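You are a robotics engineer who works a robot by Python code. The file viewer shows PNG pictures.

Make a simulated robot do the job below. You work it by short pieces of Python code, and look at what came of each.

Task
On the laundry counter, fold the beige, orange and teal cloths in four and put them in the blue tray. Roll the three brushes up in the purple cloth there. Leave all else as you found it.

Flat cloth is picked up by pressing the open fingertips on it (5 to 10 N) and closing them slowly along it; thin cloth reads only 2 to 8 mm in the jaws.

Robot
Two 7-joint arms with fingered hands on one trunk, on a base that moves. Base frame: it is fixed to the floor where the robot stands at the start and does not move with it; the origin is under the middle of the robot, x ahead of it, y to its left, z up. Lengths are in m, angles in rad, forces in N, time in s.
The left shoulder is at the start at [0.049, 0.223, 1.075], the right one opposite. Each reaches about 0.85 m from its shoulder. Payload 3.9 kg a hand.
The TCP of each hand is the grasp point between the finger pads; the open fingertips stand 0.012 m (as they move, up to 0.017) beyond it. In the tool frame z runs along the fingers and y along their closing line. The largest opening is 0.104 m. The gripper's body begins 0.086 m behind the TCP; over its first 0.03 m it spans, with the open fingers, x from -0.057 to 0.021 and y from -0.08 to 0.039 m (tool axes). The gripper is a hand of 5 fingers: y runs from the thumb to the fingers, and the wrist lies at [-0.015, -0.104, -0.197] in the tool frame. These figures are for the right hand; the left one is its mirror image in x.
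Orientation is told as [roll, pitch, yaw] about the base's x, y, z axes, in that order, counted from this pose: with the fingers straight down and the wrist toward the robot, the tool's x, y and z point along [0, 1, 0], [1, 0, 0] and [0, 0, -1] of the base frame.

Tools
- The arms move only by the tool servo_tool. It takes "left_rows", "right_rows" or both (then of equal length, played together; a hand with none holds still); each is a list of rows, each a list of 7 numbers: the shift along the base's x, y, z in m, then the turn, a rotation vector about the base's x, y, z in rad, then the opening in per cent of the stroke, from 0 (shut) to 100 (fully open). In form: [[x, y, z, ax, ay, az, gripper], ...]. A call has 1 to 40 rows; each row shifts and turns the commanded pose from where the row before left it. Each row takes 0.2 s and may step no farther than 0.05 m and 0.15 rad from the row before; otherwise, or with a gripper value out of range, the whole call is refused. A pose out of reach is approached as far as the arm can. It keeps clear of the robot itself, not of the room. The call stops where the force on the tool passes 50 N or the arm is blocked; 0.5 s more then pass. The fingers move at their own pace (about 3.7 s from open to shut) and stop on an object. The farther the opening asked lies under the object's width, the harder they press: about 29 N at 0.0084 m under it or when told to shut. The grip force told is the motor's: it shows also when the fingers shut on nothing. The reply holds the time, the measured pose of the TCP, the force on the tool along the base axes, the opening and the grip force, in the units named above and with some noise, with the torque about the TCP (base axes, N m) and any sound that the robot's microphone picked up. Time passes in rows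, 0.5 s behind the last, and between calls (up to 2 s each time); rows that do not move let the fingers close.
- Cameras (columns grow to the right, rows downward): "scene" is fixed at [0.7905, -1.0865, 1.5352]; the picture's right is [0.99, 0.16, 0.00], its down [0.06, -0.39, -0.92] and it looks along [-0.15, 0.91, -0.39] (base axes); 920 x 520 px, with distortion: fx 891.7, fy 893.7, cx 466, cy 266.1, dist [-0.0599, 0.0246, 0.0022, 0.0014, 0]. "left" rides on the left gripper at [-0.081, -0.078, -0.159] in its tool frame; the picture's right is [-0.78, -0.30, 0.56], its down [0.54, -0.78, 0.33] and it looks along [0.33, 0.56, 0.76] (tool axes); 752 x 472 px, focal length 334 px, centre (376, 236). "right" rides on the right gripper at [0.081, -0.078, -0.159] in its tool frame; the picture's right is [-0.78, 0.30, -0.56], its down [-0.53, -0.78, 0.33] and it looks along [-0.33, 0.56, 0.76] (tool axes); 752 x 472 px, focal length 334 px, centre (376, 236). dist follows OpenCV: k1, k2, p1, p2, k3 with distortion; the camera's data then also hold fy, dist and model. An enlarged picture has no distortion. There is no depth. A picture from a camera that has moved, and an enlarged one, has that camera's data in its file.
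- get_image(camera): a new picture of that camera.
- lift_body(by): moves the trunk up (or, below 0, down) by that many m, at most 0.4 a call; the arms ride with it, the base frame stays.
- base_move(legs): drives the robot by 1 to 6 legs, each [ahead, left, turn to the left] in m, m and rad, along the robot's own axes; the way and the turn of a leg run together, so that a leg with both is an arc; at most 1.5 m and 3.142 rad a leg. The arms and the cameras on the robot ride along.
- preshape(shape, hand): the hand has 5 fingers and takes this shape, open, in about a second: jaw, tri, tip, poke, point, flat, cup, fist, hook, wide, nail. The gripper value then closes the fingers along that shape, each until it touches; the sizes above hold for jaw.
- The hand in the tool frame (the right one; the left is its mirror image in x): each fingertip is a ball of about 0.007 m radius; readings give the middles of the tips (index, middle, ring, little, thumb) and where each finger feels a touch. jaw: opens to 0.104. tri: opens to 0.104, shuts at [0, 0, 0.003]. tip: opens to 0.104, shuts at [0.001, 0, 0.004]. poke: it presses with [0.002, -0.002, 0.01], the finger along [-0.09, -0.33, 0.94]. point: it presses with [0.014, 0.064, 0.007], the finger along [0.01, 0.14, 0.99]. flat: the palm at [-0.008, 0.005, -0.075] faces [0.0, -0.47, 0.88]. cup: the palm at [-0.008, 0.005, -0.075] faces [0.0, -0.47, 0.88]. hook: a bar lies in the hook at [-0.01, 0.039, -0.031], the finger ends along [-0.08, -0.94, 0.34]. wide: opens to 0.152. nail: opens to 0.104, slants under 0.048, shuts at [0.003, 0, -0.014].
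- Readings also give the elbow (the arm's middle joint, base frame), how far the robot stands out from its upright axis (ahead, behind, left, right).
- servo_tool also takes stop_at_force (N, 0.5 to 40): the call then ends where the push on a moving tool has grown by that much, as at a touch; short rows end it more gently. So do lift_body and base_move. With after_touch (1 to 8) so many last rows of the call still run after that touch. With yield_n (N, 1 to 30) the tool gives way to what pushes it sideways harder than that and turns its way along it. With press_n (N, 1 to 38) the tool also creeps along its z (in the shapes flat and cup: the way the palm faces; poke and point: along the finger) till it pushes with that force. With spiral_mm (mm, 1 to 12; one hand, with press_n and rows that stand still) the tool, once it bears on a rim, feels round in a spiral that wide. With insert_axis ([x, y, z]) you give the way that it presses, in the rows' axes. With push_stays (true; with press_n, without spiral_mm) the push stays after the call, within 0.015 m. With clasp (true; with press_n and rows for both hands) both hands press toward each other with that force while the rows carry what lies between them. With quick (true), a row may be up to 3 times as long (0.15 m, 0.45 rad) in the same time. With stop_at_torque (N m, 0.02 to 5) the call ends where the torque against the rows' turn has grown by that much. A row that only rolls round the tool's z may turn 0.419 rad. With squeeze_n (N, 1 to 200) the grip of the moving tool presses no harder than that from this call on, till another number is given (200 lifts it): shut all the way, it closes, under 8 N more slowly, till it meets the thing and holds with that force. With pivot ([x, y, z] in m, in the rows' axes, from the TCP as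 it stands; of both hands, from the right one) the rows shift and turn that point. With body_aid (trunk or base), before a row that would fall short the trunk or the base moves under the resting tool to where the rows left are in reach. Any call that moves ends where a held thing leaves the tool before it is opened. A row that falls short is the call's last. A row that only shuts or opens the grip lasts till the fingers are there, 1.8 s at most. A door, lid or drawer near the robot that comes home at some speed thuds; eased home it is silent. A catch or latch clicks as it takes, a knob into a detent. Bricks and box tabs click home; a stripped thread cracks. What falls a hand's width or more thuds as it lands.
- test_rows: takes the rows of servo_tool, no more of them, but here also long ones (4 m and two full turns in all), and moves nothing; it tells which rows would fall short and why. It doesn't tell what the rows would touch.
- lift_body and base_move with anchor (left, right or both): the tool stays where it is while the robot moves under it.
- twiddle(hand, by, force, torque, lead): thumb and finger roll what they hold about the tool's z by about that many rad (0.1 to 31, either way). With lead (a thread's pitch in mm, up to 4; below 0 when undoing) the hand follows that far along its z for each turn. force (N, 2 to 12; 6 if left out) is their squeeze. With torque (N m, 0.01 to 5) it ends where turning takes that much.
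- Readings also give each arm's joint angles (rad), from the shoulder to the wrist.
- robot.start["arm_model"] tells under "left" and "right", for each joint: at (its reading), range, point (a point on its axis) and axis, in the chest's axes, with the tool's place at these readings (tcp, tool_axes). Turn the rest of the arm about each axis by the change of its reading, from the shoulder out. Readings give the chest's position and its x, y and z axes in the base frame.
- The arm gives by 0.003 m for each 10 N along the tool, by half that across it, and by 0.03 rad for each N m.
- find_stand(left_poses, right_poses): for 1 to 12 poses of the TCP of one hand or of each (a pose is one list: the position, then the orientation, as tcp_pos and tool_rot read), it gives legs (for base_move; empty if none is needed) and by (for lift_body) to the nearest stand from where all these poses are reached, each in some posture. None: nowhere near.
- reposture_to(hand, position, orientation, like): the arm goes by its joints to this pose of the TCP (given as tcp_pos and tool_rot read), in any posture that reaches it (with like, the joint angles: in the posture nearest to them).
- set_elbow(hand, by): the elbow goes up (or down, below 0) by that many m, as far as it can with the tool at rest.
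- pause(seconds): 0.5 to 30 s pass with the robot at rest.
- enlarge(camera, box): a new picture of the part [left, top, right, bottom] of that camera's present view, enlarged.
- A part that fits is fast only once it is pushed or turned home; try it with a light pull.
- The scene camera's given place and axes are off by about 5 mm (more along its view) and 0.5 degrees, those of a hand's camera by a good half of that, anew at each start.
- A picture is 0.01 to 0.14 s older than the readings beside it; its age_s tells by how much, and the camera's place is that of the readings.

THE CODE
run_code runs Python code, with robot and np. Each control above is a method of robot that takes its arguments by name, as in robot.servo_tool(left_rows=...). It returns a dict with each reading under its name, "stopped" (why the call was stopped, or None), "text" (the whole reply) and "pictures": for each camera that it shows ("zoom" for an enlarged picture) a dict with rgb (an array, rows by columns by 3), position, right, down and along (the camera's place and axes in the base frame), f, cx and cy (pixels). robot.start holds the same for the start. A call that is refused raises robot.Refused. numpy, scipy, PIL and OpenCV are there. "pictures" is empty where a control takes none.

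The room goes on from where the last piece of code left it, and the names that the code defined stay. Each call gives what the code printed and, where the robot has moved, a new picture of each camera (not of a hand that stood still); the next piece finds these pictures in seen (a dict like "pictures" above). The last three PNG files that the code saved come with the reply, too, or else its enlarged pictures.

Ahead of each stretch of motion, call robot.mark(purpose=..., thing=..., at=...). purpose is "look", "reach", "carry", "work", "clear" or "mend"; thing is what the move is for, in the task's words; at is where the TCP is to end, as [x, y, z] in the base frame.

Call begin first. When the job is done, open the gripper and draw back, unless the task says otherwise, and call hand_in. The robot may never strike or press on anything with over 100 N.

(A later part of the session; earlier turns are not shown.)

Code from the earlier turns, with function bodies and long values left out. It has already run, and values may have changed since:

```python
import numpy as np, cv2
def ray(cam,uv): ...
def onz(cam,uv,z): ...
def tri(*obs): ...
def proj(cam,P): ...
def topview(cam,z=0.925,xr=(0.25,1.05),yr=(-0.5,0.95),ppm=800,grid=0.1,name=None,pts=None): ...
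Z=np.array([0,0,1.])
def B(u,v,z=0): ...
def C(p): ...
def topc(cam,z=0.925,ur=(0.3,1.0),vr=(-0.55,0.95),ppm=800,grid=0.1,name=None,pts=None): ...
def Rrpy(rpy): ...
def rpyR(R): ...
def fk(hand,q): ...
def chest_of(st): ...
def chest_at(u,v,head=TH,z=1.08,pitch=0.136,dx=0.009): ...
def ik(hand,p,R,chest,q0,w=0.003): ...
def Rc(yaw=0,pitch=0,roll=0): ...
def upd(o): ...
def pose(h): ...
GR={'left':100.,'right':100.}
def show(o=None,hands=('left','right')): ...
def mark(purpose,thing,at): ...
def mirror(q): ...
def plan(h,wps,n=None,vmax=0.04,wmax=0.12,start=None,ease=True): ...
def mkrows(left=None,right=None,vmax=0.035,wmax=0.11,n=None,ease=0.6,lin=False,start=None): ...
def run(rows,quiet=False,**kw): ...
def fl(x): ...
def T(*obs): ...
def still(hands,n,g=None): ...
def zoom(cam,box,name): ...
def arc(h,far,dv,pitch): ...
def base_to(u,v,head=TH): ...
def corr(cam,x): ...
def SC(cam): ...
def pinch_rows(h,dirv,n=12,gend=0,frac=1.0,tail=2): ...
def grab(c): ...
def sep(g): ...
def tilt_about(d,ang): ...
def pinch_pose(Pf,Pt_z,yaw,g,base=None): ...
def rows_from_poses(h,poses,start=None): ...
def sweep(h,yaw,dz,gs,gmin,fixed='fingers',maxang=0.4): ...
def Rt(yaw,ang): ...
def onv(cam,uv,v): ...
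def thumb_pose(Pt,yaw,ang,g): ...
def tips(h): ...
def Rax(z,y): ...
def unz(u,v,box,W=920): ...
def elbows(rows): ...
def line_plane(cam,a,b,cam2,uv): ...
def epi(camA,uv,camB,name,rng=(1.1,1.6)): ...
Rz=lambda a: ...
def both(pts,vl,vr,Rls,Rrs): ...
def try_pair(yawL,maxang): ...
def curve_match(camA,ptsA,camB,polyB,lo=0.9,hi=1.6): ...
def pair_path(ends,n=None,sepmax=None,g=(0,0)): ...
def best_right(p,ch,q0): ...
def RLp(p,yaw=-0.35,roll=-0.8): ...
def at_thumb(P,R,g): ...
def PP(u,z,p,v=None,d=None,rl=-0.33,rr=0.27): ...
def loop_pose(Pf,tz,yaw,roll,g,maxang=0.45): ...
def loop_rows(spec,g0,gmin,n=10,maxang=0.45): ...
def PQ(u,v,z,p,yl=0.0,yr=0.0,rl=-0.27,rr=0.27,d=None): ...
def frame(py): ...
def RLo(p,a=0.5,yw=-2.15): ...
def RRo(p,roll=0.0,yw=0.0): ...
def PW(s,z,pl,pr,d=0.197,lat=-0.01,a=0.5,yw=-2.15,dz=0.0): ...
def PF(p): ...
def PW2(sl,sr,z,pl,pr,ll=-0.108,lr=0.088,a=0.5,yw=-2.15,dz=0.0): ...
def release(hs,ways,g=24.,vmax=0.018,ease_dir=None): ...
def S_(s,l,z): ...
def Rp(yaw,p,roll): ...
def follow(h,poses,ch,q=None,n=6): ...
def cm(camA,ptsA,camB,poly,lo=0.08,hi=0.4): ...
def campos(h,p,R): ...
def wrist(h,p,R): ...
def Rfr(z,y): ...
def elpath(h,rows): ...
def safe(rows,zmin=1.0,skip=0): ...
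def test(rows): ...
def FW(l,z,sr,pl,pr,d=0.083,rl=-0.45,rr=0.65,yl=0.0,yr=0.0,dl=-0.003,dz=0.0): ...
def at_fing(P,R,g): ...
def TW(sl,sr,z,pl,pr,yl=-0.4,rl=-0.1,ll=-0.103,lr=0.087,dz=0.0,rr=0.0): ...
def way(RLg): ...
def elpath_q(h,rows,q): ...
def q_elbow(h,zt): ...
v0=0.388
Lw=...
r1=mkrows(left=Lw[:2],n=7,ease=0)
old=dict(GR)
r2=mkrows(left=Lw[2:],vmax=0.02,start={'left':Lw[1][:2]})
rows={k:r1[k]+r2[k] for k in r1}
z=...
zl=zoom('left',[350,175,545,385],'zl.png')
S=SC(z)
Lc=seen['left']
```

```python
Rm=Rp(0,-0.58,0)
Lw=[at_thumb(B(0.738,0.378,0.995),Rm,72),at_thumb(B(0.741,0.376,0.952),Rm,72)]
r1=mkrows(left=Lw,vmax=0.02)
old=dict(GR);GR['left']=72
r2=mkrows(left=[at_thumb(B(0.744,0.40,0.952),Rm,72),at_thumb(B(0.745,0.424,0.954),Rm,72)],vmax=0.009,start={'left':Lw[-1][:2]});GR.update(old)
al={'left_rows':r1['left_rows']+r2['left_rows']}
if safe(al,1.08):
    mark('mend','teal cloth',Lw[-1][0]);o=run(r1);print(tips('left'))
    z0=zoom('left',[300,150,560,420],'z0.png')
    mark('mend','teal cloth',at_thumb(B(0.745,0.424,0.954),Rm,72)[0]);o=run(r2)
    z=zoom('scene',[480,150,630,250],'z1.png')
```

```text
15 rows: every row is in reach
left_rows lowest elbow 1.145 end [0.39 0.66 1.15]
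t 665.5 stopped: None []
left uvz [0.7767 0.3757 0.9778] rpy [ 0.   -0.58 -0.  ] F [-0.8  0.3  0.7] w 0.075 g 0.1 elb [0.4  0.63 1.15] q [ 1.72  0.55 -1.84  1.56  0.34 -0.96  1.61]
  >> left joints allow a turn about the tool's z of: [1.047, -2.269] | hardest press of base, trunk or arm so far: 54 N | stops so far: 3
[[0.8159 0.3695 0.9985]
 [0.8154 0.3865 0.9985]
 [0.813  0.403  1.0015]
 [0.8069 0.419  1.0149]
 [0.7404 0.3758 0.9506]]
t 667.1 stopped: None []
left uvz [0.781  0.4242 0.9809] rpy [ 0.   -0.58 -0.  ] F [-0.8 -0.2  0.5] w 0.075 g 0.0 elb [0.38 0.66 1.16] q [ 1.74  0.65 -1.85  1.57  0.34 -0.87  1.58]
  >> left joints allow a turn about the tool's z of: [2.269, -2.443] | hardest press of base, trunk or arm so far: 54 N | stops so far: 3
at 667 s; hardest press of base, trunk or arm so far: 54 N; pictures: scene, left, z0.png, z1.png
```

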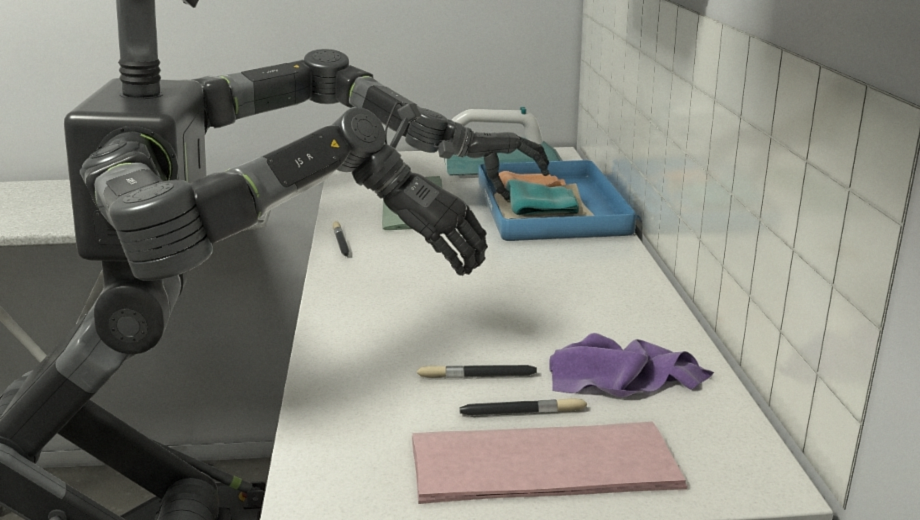

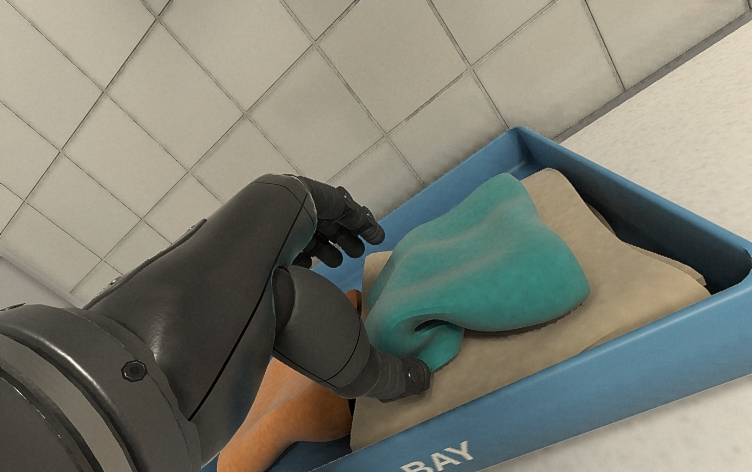

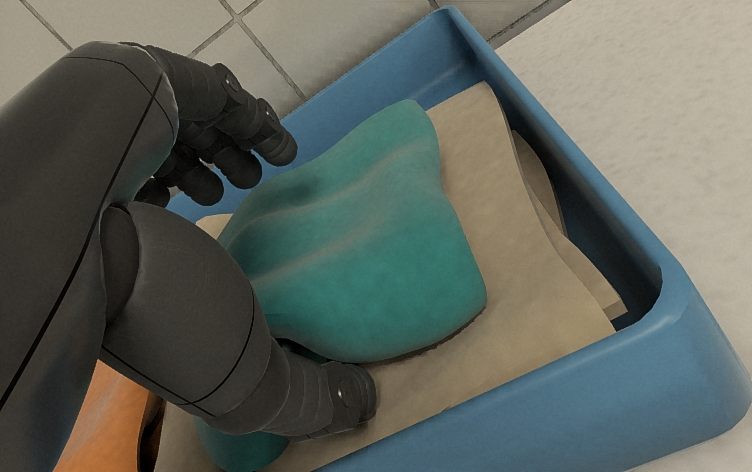

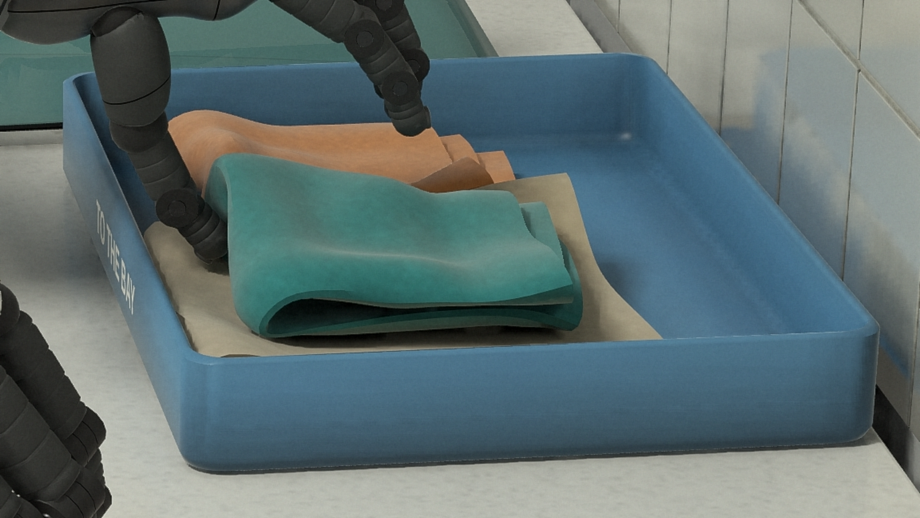

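```python
zl=zoom('left',[340,270,500,400],'zl.png');zs=zoom('scene',[495,170,555,215],'zs.png')
```

```text
at 667 s; hardest press of base, trunk or arm so far: 54 N; pictures: zl.png, zs.png
```

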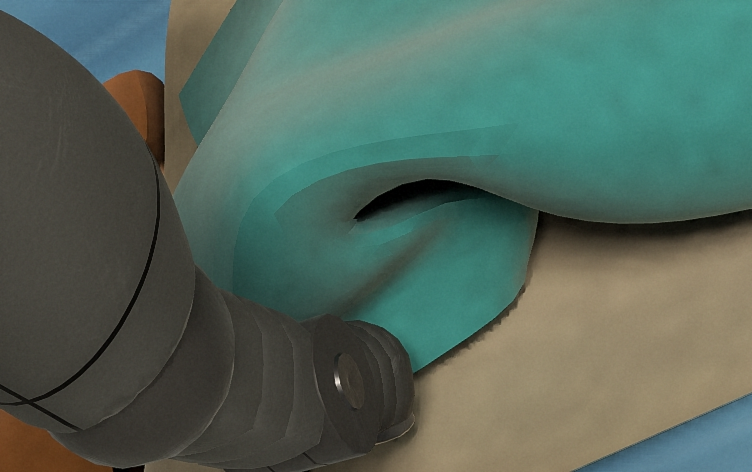

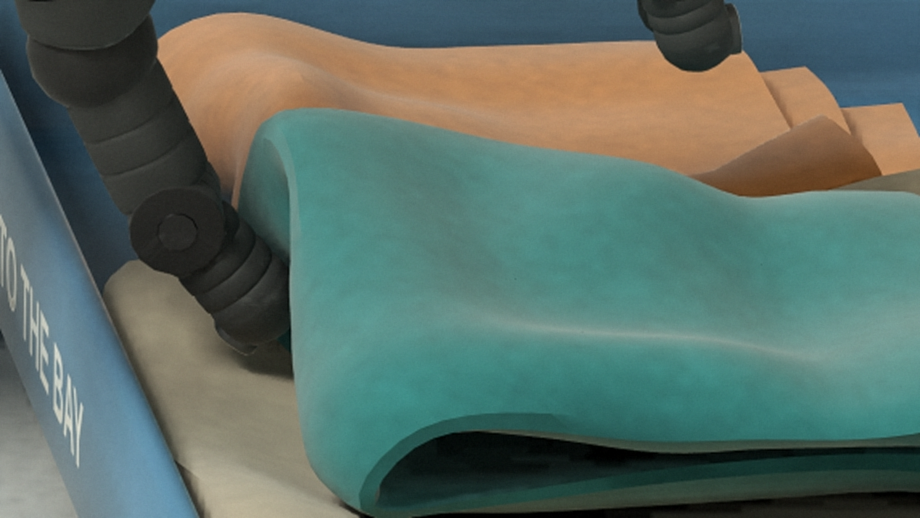

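```python
Lc=seen['left']
for nm,q,zz in (('slit left',(355,218),0.96),('slit mid',(440,188),0.96),('flat right',(535,240),0.947),('flat front',(470,340),0.945),('right lobe front',(650,222),0.95)): print(nm,np.round(C(onz(zl,q,zz)),3))
print('right lobe corner',np.round(C(onz(Lc,(588,297),0.947)),3),'ridge top',T((SC(zs),(262,125)),(zl,(265,215))))
print(tips('left'))
```

```text
slit left [0.768 0.417 0.96 ]
slit mid [0.765 0.402 0.96 ]
flat right [0.761 0.394 0.947]
flat front [0.751 0.408 0.945]
right lobe front [0.751 0.377 0.95 ]
right lobe corner [0.748 0.335 0.947] ridge top (array([0.7412, 0.4113, 0.9872]), [0.0007, 0.0007])
[[0.8201 0.418  1.0016]
 [0.8197 0.435  1.0016]
 [0.8172 0.4515 1.0046]
 [0.8112 0.4675 1.018 ]
 [0.7446 0.4243 0.9537]]
at 667 s; hardest press of base, trunk or arm so far: 54 N; pictures: none, as the robot has not moved
```

```python
Rpin=Rp(0.6,-0.45,0.3);Rm=Rp(-0.25,-0.85,0)
Rw=[(B(0.66,0.12,1.06),Rp(-0.1,-0.2,0.35),30),(B(0.745,0.30,1.035),Rp(0.45,-0.4,0.3),12),at_thumb(B(0.772,0.35,0.99),Rpin,8)]
Lw=[at_thumb(B(0.738,0.42,0.958),Rp(-0.05,-0.65,0),72),at_thumb(B(0.737,0.409,0.96),Rp(-0.18,-0.78,0),72),at_thumb(B(0.741,0.405,0.959),Rm,72)]
print(np.round(C(campos('left',*Lw[-1][:2])),3),np.round(C(campos('right',*Rw[-1][:2])),3),np.round(C(wrist('left',*Lw[-1][:2])),3),np.round(C(wrist('right',*Rw[-1][:2])),3))
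rows=mkrows(left=Lw,right=Rw,vmax=0.032)
if safe(rows,1.06):
    mark('mend','teal cloth',Rw[-1][0]);o=run(rows);print(tips('right'),tips('left'))
    z=zoom('scene',[460,120,630,250],'z1.png')
```

```text
[0.582 0.362 1.041] [0.642 0.297 1.122] [0.561 0.466 1.046] [0.678 0.196 1.118]
17 rows: every row is in reach
left_rows lowest elbow 1.113 end [0.36 0.69 1.11]
right_rows lowest elbow 1.111 end [0.44 0.   1.11]
t 671.7 stopped: None []
left uvz [0.7673 0.3988 0.9938] rpy [-0.01 -0.85 -0.24] F [-0.6  0.7  0.6] w 0.0752 g 0.1 elb [0.36 0.69 1.11] q [ 1.56  0.77 -1.74  1.67 -0.24 -0.67  1.83]
right uvz [0.7802 0.3537 0.9976] rpy [ 0.3  -0.45  0.6 ] F [-0.6  0.9  0. ] w 0.009 g 0.0 elb [0.44 0.   1.12] q [ 1.57  0.14 -1.48  0.9   1.7  -0.47  0.05]
  >> left joints allow a turn about the tool's z of: [5.585, -3.665] | right joints allow a turn about the tool's z of: [0.0, 0.0] | hardest press of base, trunk or arm so far: 54 N | stops so far: 3
[[0.7859 0.3653 1.0008]
 [0.7958 0.3537 0.9959]
 [0.8072 0.3412 0.996 ]
 [0.8166 0.3241 1.0026]
 [0.7717 0.3494 0.9897]] [[0.797  0.3852 1.0243]
 [0.8008 0.4017 1.024 ]
 [0.8019 0.4185 1.026 ]
 [0.7968 0.4364 1.0372]
 [0.7404 0.4055 0.9579]]
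at 672 s; hardest press of base, trunk or arm so far: 54 N; pictures: scene, right, left, z1.png
```

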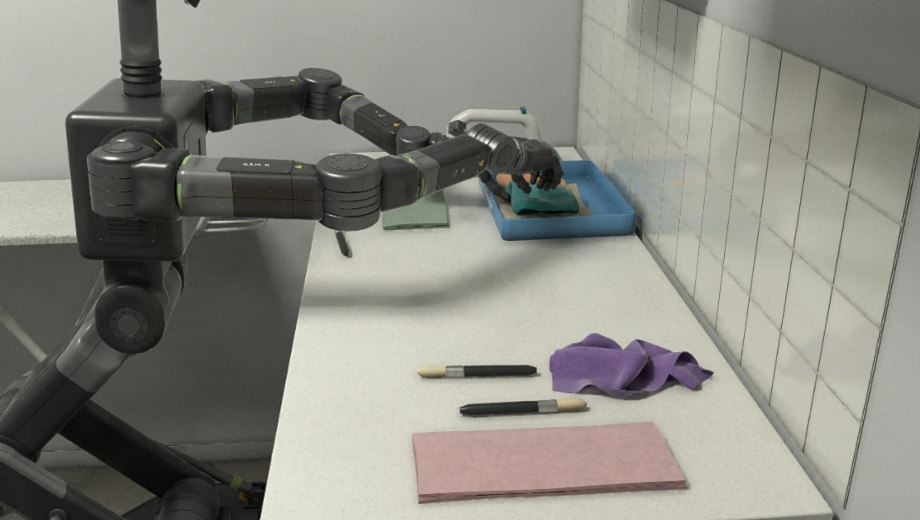

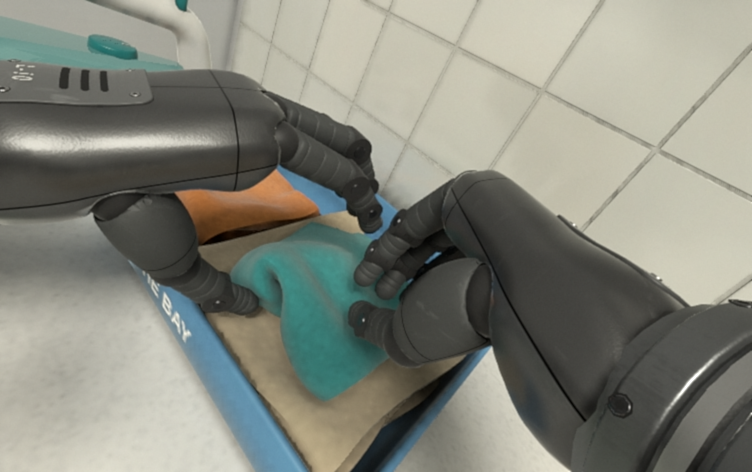

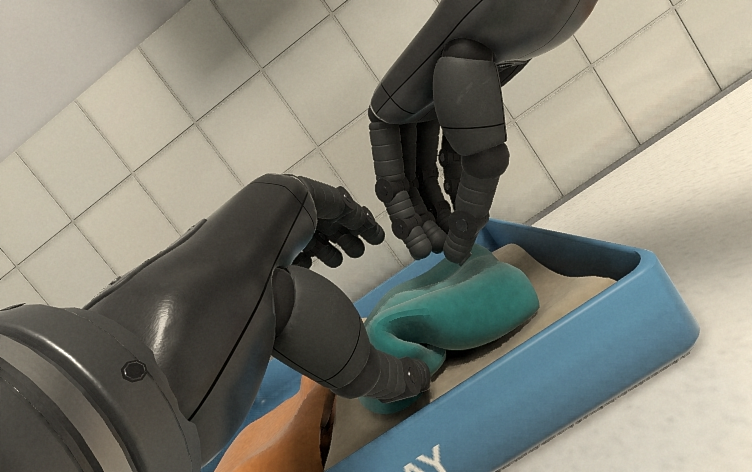

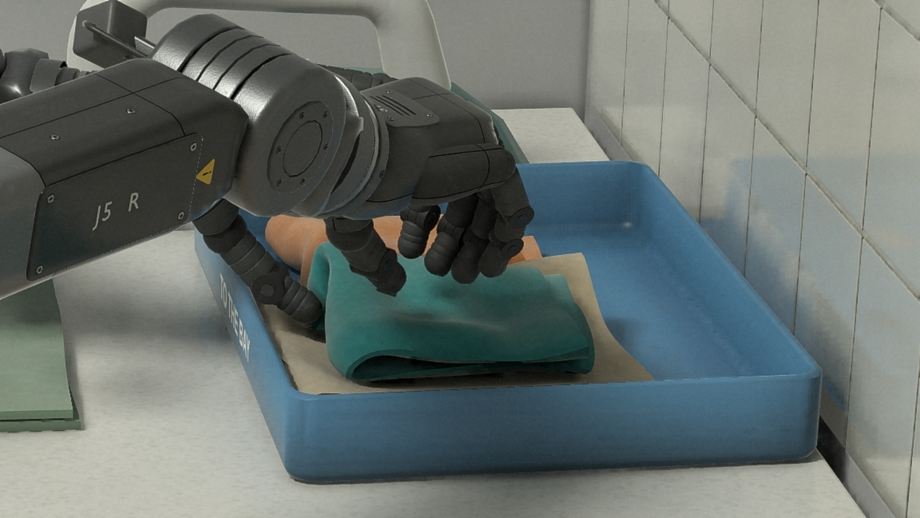

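```python
zl=zoom('left',[330,270,500,430],'zl.png');zr=zoom('right',[190,210,370,370],'zr.png')
```

```text
at 672 s; hardest press of base, trunk or arm so far: 54 N; pictures: zl.png, zr.png
```

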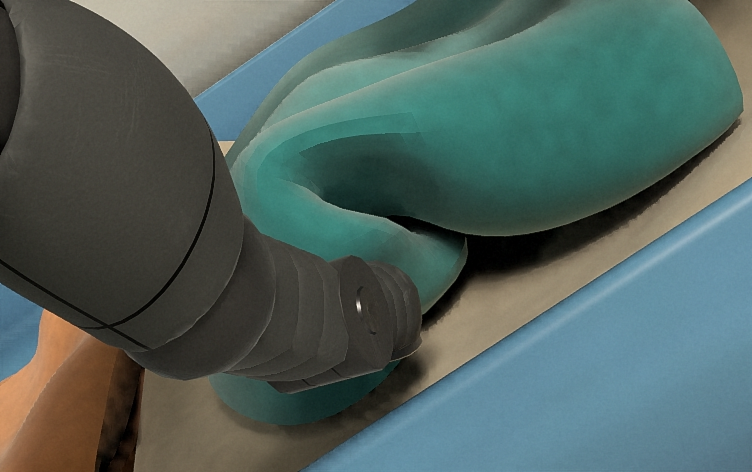

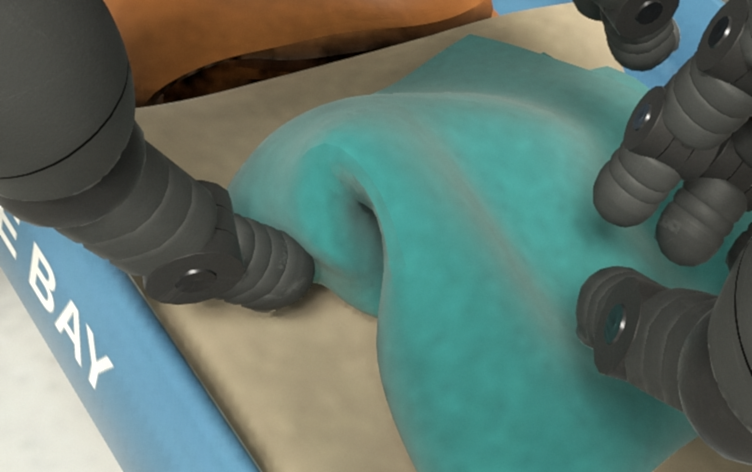

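```python
p,R=pose('right')
rows=mkrows(right=[(p+B(0.002,-0.005,-0.02),R,8),(p+B(0.002,-0.005,-0.04),R,8)],n=6,ease=0)
mark('mend','teal cloth',p+B(0.002,-0.005,-0.035))
o=run(rows,stop_at_force=2.0);print(tips('right'))
```

```text
t 674.0 stopped: stopped in row 6 (right hand): the force on the tool changed by as much as was asked; the commanded pose now lies on the row's line, as far along as the tool got []
right uvz [0.782  0.3486 0.9614] rpy [ 0.3  -0.45  0.6 ] F [-0.8  0.4  2. ] w 0.0074 g 0.1 elb [0.44 0.   1.09] q [ 1.5   0.14 -1.45  0.88  1.69 -0.44 -0.03]
  >> right joints allow a turn about the tool's z of: [0.0, 0.0] | hardest press of base, trunk or arm so far: 54 N | stops so far: 3 | stopped in row 6 (right hand): the force on the tool changed by as much as was asked; the commanded pose now lies on the row's line, as far along as the tool got
[[0.7877 0.3602 0.9646]
 [0.7977 0.3486 0.9597]
 [0.8091 0.3361 0.9598]
 [0.8185 0.319  0.9663]
 [0.7748 0.344  0.9554]]
at 674 s; hardest press of base, trunk or arm so far: 54 N; pictures: scene, right
```

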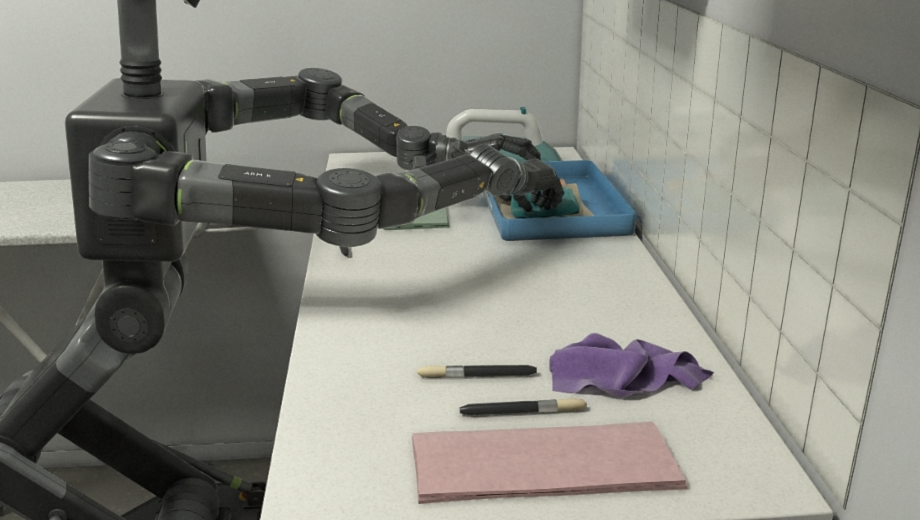

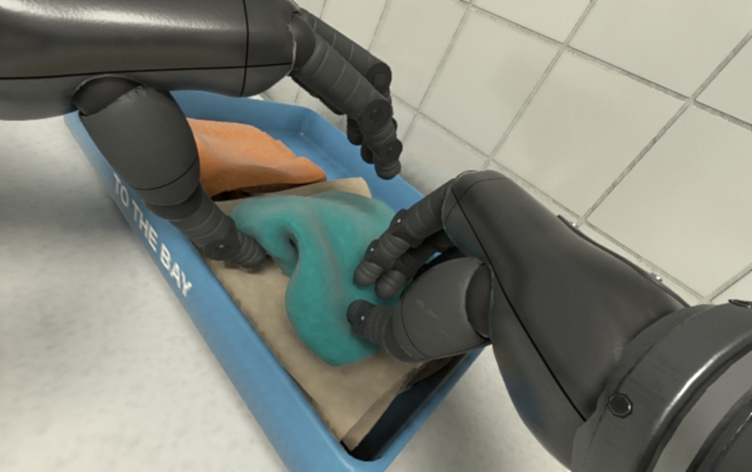

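```python
Rm=Rp(-0.1,-0.8,0)
Lw=[at_thumb(B(0.741,0.39,0.953),Rm,72),at_thumb(B(0.757,0.391,0.951),Rm,72),at_thumb(B(0.762,0.415,0.951),Rm,72),at_thumb(B(0.762,0.44,0.953),Rm,72),at_thumb(B(0.76,0.458,0.956),Rm,72)]
rows=mkrows(left=Lw,vmax=0.009,wmax=0.06)
if safe(rows,1.06):
    mark('mend','teal cloth',Lw[-1][0]);o=run(rows);print(tips('left'))
    zr=zoom('right',[150,140,410,400],'zr.png')
```

```text
14 rows: every row is in reach
left_rows lowest elbow 1.113 end [0.36 0.69 1.12]
t 677.4 stopped: None []
left uvz [0.7887 0.4549 0.9898] rpy [ 0.  -0.8 -0.1] F [-0.6  0.1  0.7] w 0.0744 g 0.0 elb [0.36 0.69 1.12] q [ 1.6   0.78 -1.77  1.6  -0.11 -0.72  1.77]
  >> left joints allow a turn about the tool's z of: [5.76, -3.142] | hardest press of base, trunk or arm so far: 54 N | stops so far: 3
[[0.8216 0.4452 1.0186]
 [0.8229 0.4621 1.0185]
 [0.8216 0.4788 1.0209]
 [0.8145 0.4956 1.0327]
 [0.7595 0.458  0.9553]]
at 677 s; hardest press of base, trunk or arm so far: 54 N; pictures: scene, left, zr.png
```

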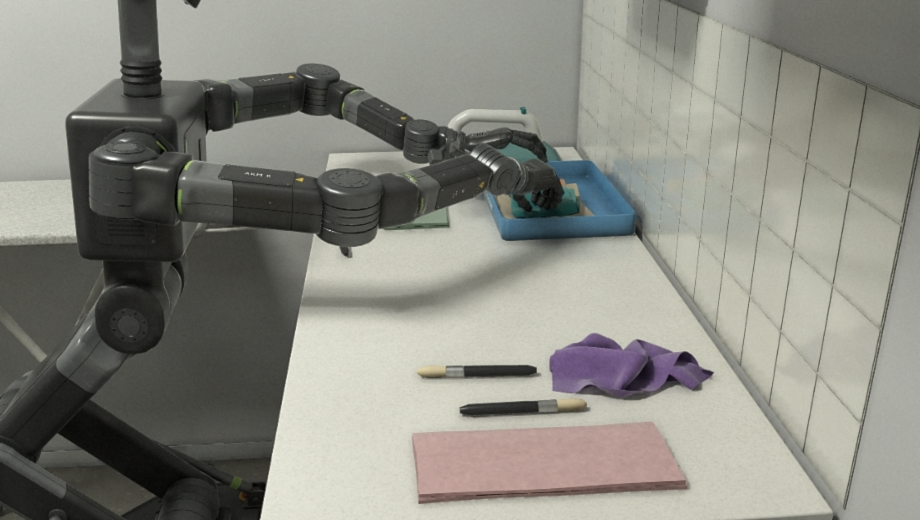

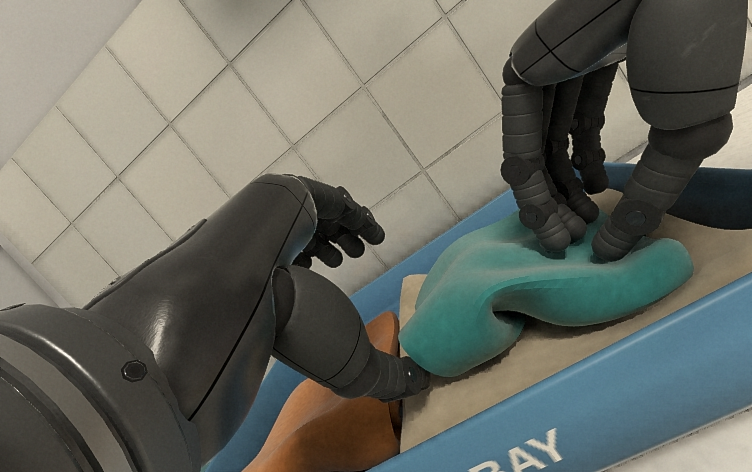

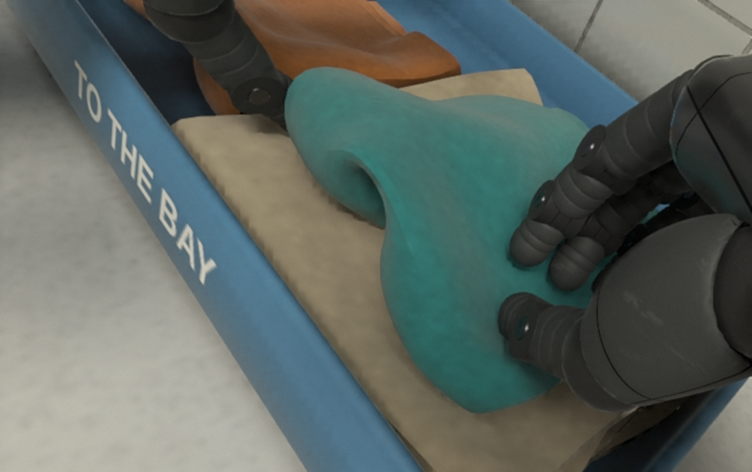

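```python
pr,Rr=pose('right')
Lw=[at_thumb(B(0.755,0.474,0.965),Rm,70),at_thumb(B(0.745,0.47,1.0),Rp(-0.15,-0.6,0),62),(B(0.72,0.41,1.08),Rp(-0.25,-0.15,0),50)]
Rw=[(pr+B(0,0,0.012),Rr,10),(pr+B(-0.01,-0.02,0.06),Rr,20),(B(0.68,0.17,1.08),Rp(0.2,-0.25,0.15),40)]
rows=mkrows(left=Lw,right=Rw,vmax=0.028)
if safe(rows,1.07):
    mark('clear','teal cloth',Lw[-1][0]);o=run(rows)
    z=zoom('scene',[480,150,630,250],'z1.png');zl=zoom('left',[330,150,570,400],'zl.png')
```

```text
11 rows: every row is in reach
left_rows lowest elbow 1.124 end [0.36 0.65 1.27]
right_rows lowest elbow 1.095 end [ 0.38 -0.15  1.21]
t 680.3 stopped: None []
left uvz [0.72   0.4093 1.0799] rpy [-0.   -0.15 -0.24] F [-1.  -0.6  0.2] w 0.0524 g 0.0 elb [0.35 0.64 1.28] q [ 2.22  0.59 -2.1   1.47  1.58 -0.78  0.7 ]
right uvz [0.6796 0.1686 1.0799] rpy [ 0.15 -0.24  0.2 ] F [-0.8  1.  -0.1] w 0.041 g 0.0 elb [ 0.37 -0.16  1.23] q [ 1.99  0.65 -1.71  1.71  1.19 -0.95  1.08]
  >> left joints allow a turn about the tool's z of: [1.396, -2.094] | right joints allow a turn about the tool's z of: [2.443, -2.269] | hardest press of base, trunk or arm so far: 54 N | stops so far: 3
at 680 s; hardest press of base, trunk or arm so far: 54 N; pictures: scene, right, left, z1.png, zl.png
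```

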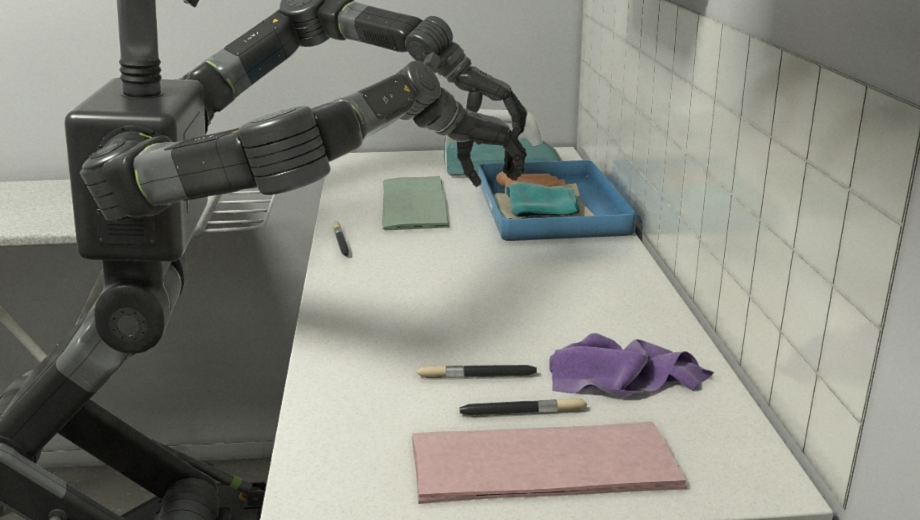

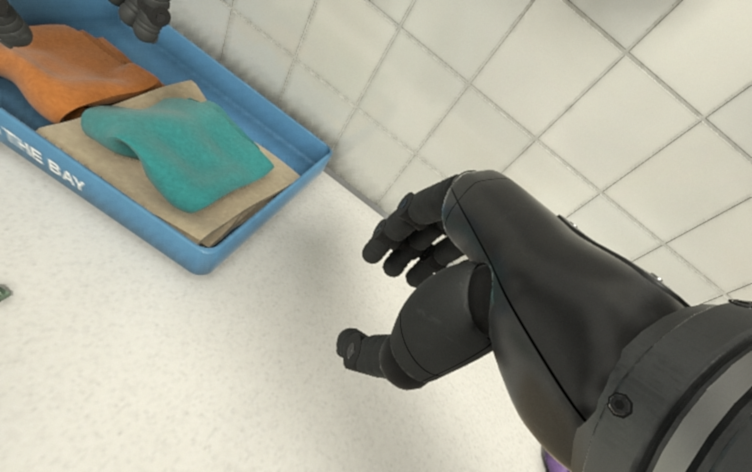

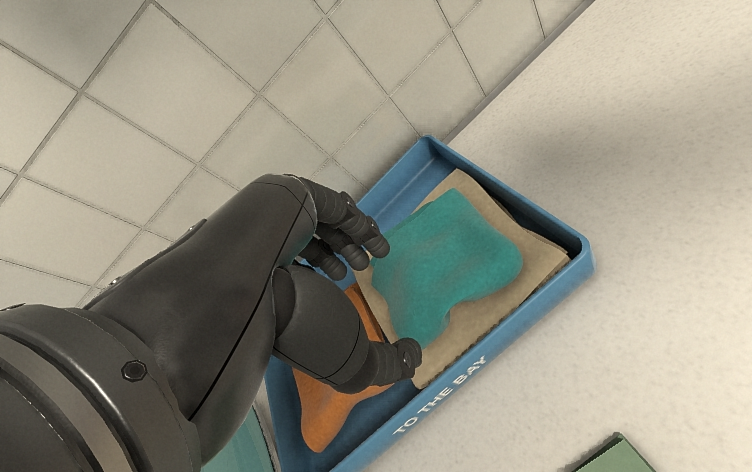

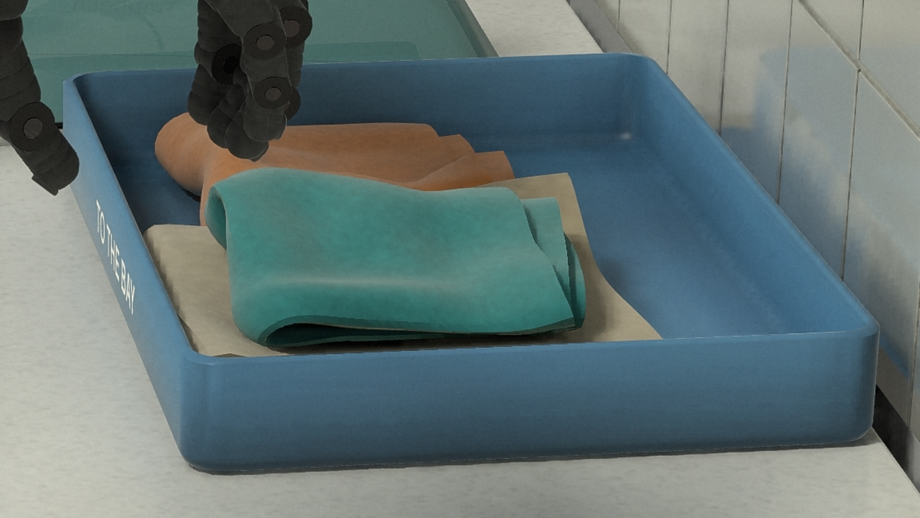

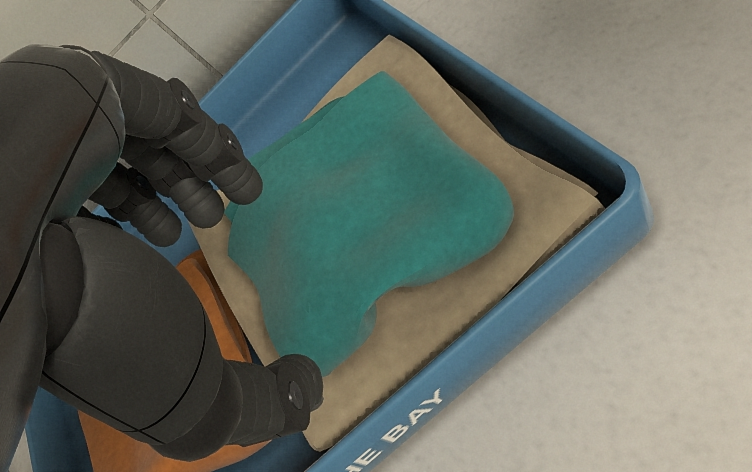

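```python
im=topc(zl,z=0.958,ur=(0.70,0.94),vr=(0.28,0.50),ppm=3200,grid=0.02,name='t.png')
zr=zoom('right',[20,50,320,260],'zr.png')
S=SC(z);print('top',T((S,(262,168)),(zr,(235,150))))
```

```text
top (array([0.7637, 0.4442, 0.9711]), [0.0012, 0.0012])
at 680 s; hardest press of base, trunk or arm so far: 54 N; pictures: t.png, zr.png
```

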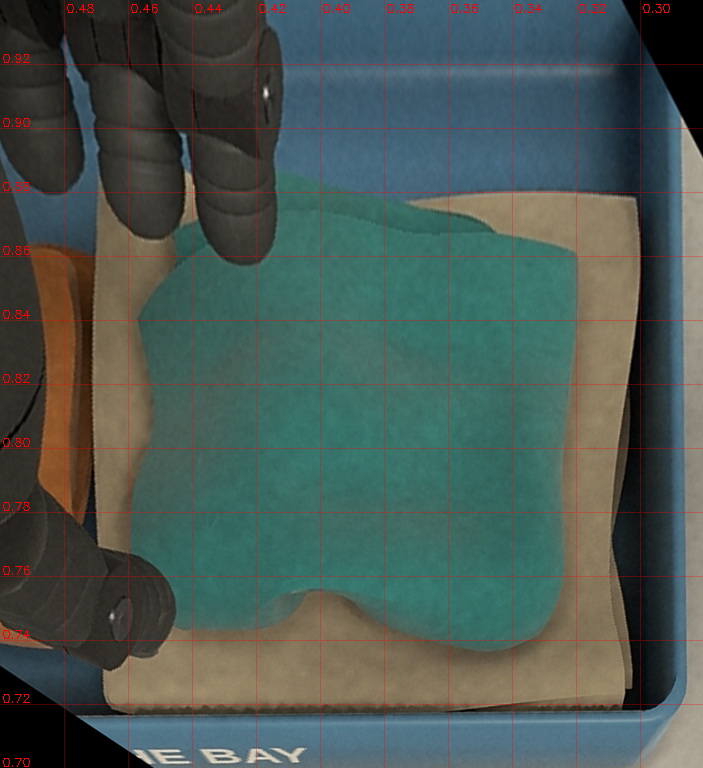

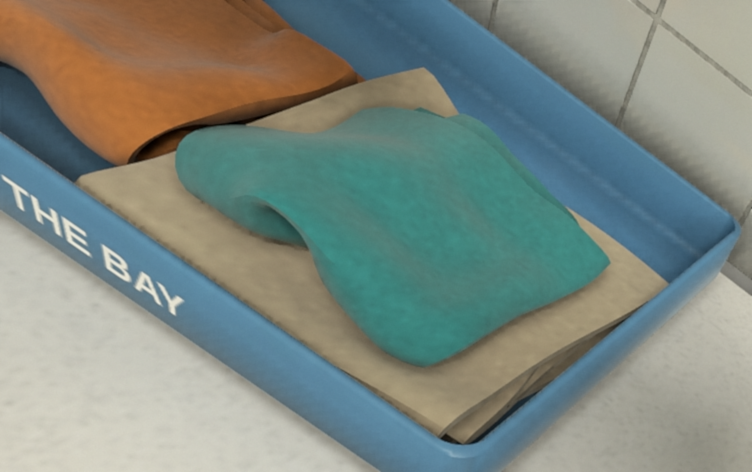

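```python
Rw=[(B(0.67,0.0,1.08),Rp(-0.1,-0.25,0.1),45),(B(0.68,-0.14,1.04),Rp(-0.35,-0.35,0.0),45)]
Lw=[(B(0.68,0.31,1.10),Rp(-0.45,-0.2,-0.1),50),(B(0.63,0.20,1.10),Rp(-0.7,-0.35,-0.1),50)]
rows=mkrows(left=Lw,right=Rw,vmax=0.035)
if safe(rows,1.08):
    mark('reach','purple cloth',Rw[-1][0]);o=run(rows)
    zs=zoom('scene',[535,310,730,420],'zs.png')
```

```text
11 rows: every row is in reach
left_rows lowest elbow 1.283 end [0.38 0.6  1.29]
right_rows lowest elbow 1.185 end [ 0.26 -0.26  1.18]
t 683.7 stopped: None []
left uvz [0.6307 0.2002 1.1001] rpy [-0.1  -0.35 -0.7 ] F [-1.  -0.9  0.8] w 0.0524 g 0.0 elb [0.38 0.6  1.29] q [ 2.19  0.43 -1.95  1.68  1.48 -0.5   0.8 ]
right uvz [ 0.6805 -0.1393  1.0399] rpy [ 0.   -0.35 -0.35] F [-0.7  0.8  0.3] w 0.0456 g 0.1 elb [ 0.26 -0.26  1.19] q [ 2.    1.13 -1.86  1.79  0.81 -1.09  1.23]
  >> left joints allow a turn about the tool's z of: [0.0, -2.793] | right joints allow a turn about the tool's z of: [2.443, -2.967] | hardest press of base, trunk or arm so far: 54 N | stops so far: 3
at 684 s; hardest press of base, trunk or arm so far: 54 N; pictures: scene, right, left, zs.png
```

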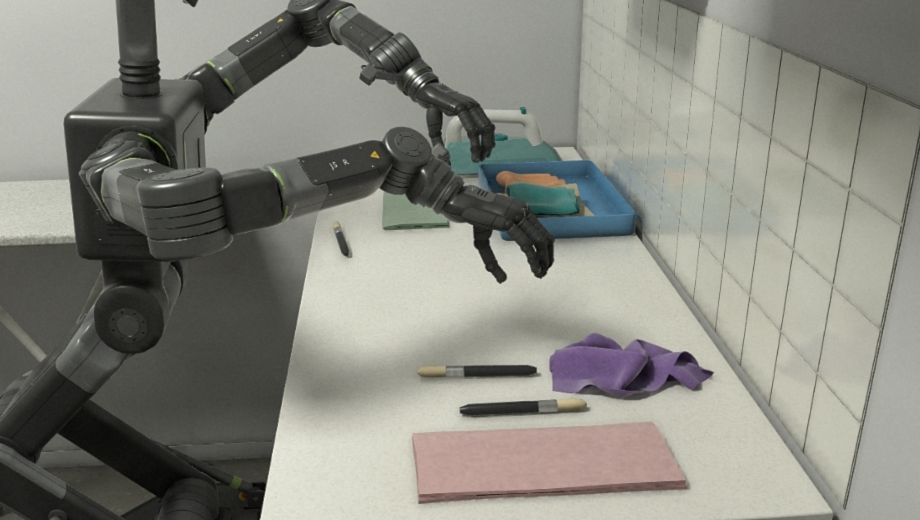

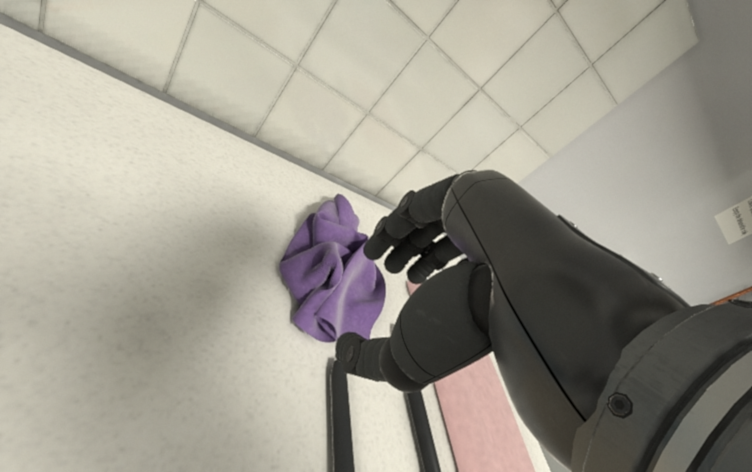

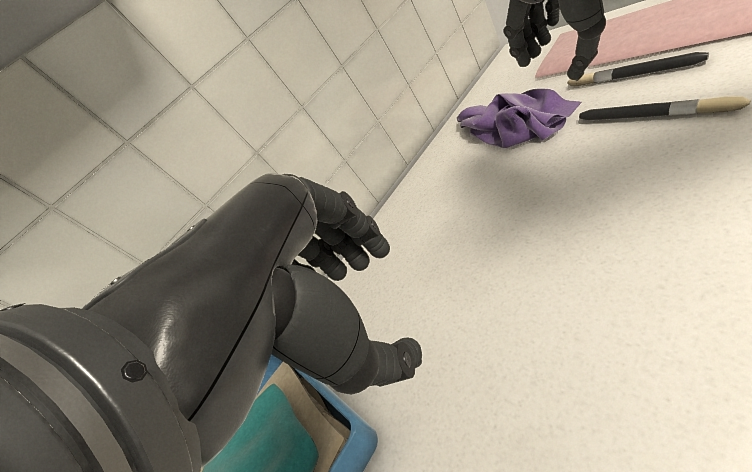

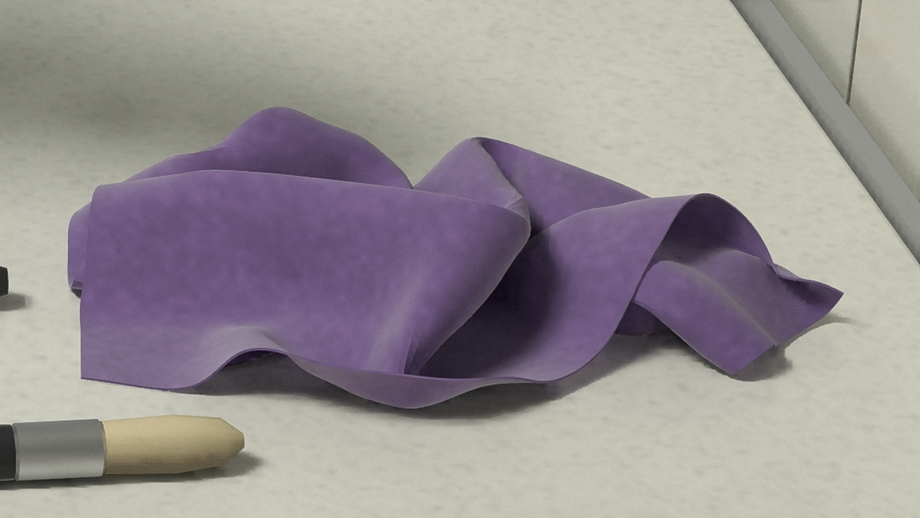

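```python
zr=zoom('right',[260,185,420,365],'zr.png');zl=zoom('left',[445,70,605,165],'zl.png')
```

```text
at 684 s; hardest press of base, trunk or arm so far: 54 N; pictures: zr.png, zl.png
```

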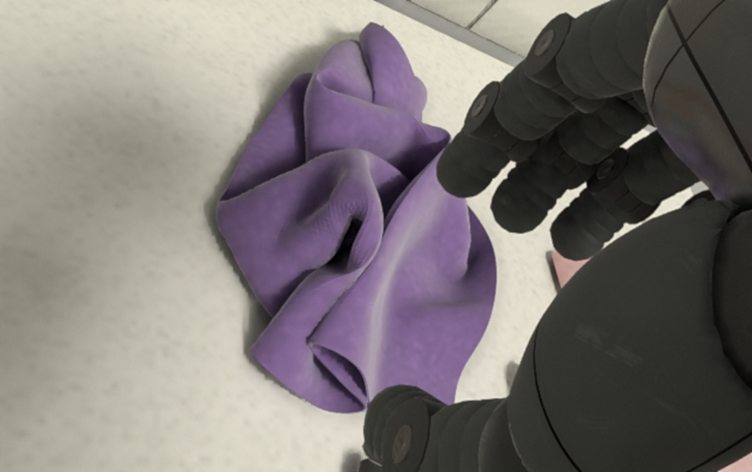

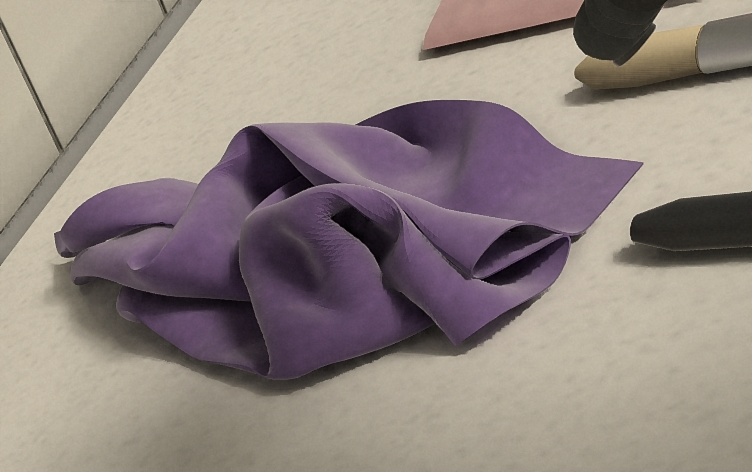

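```python
S=SC(zs)
print('corner',T((S,(82,378)),(zl,(643,163))))
print('front edge',curve_match(zl,[(625,185),(605,208),(585,230),(550,228),(520,223),(490,245),(473,276)],S,[(82,378),(80,330),(84,280),(88,220),(95,186),(120,180)],0.4,0.8))
print('side edge',curve_match(zl,[(610,159),(575,154),(545,140),(510,112),(470,101),(420,103)],S,[(82,378),(130,385),(185,388),(215,372),(245,350),(280,353),(320,380),(370,398),(410,408)],0.4,0.8))
print('left fold',T((zl,(460,345)),(zr,(252,352))),'Z',T((zl,(473,277)),(zr,(310,345))))
print('far tips',T((S,(842,292)),(zl,(58,240))),T((S,(731,374)),(zl,(58,240))))
```

```text
corner (array([ 0.7047, -0.2411,  0.9116]), [0.0013, 0.0013])
front edge [[ 0.706 -0.227  0.915  0.302]
 [ 0.708 -0.217  0.915  0.552]
 [ 0.71  -0.207  0.915  0.336]
 [ 0.714 -0.194  0.926  0.356]
 [ 0.717 -0.185  0.936  0.554]
 [ 0.722 -0.176  0.936  0.298]
 [ 0.725 -0.168  0.932  0.385]]
side edge [[ 0.718 -0.247  0.911  0.283]
 [ 0.73  -0.252  0.912  0.494]
 [ 0.738 -0.254  0.918  0.406]
 [ 0.749 -0.259  0.927  0.557]
 [ 0.77  -0.276  0.924  0.469]
 [ 0.79  -0.282  0.924 17.2  ]]
left fold (array([ 0.7328, -0.1614,  0.9113]), [0.0011, 0.0011]) Z (array([ 0.7309, -0.1761,  0.9251]), [0.0011, 0.0011])
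far tips (array([ 0.9247, -0.2368,  0.9221]), [0.0003, 0.0003]) (array([ 0.9071, -0.2352,  0.9115]), [0.019, 0.019])
at 684 s; hardest press of base, trunk or arm so far: 54 N; pictures: none, as the robot has not moved
```

```python
yw=0.35;Rg=Rp(yw,-0.04,0);g=31
Pt=B(0.7095,-0.238,0.9215)
Rw=[at_thumb(B(0.69,-0.215,0.985),Rp(0.2,-0.12,0),34),at_thumb(Pt+0.022*Z,Rg,g),at_thumb(Pt+0.003*Z,Rg,g)]
rows=mkrows(right=Rw,vmax=0.022)
if safe(rows,1.08):
    mark('reach','purple cloth',Rw[-1][0]);o=run(rows)
    o=run({'right_rows':[[0,0,0,0,0,0,g]]*4},press_n=7);print(tips('right'),o.get('right_touch'))
    zs=zoom('scene',[515,300,675,420],'zs.png')
```

```text
10 rows: every row is in reach
right_rows lowest elbow 1.133 end [ 0.34 -0.22  1.13]
t 686.6 stopped: None []
right uvz [ 0.7308 -0.2302  0.9281] rpy [ 0.   -0.04  0.35] F [-0.9  0.5  0. ] w 0.0332 g 0.1 elb [ 0.33 -0.22  1.14] q [ 1.67  0.9  -1.71  0.76  2.06 -0.92 -0.64]
  >> right joints allow a turn about the tool's z of: [2.094, -0.175] | hardest press of base, trunk or arm so far: 54 N | stops so far: 3
t 687.6 stopped: None [('right_touch', [None, None, None, None, [0.0023, -0.027, 0.0118]])]
right uvz [ 0.731  -0.2292  0.9224] rpy [-0.   -0.04  0.35] F [-1.7  0.2  7.2] w 0.0336 g 0.1 elb [ 0.33 -0.22  1.14] q [ 1.66  0.9  -1.7   0.75  2.06 -0.91 -0.65]
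  >> left_mean force: [-0.89, -1.04, 0.64] | right_mean force: [-1.18, 0.3, 1.9] | right_touch: [-, -, -, -, [0.0023, -0.027, 0.0118]] | right joints allow a turn about the tool's z of: [2.094, -0.175] | hardest press of base, trunk or arm so far: 54 N | stops so far: 3
[[ 0.7509 -0.2164  0.9196]
 [ 0.7564 -0.2325  0.9195]
 [ 0.7626 -0.2467  0.9233]
 [ 0.7693 -0.2607  0.9355]
 [ 0.7098 -0.2382  0.9183]] [None, None, None, None, [0.0023, -0.027, 0.0118]]
at 688 s; hardest press of base, trunk or arm so far: 54 N; pictures: scene, right, zs.png
```

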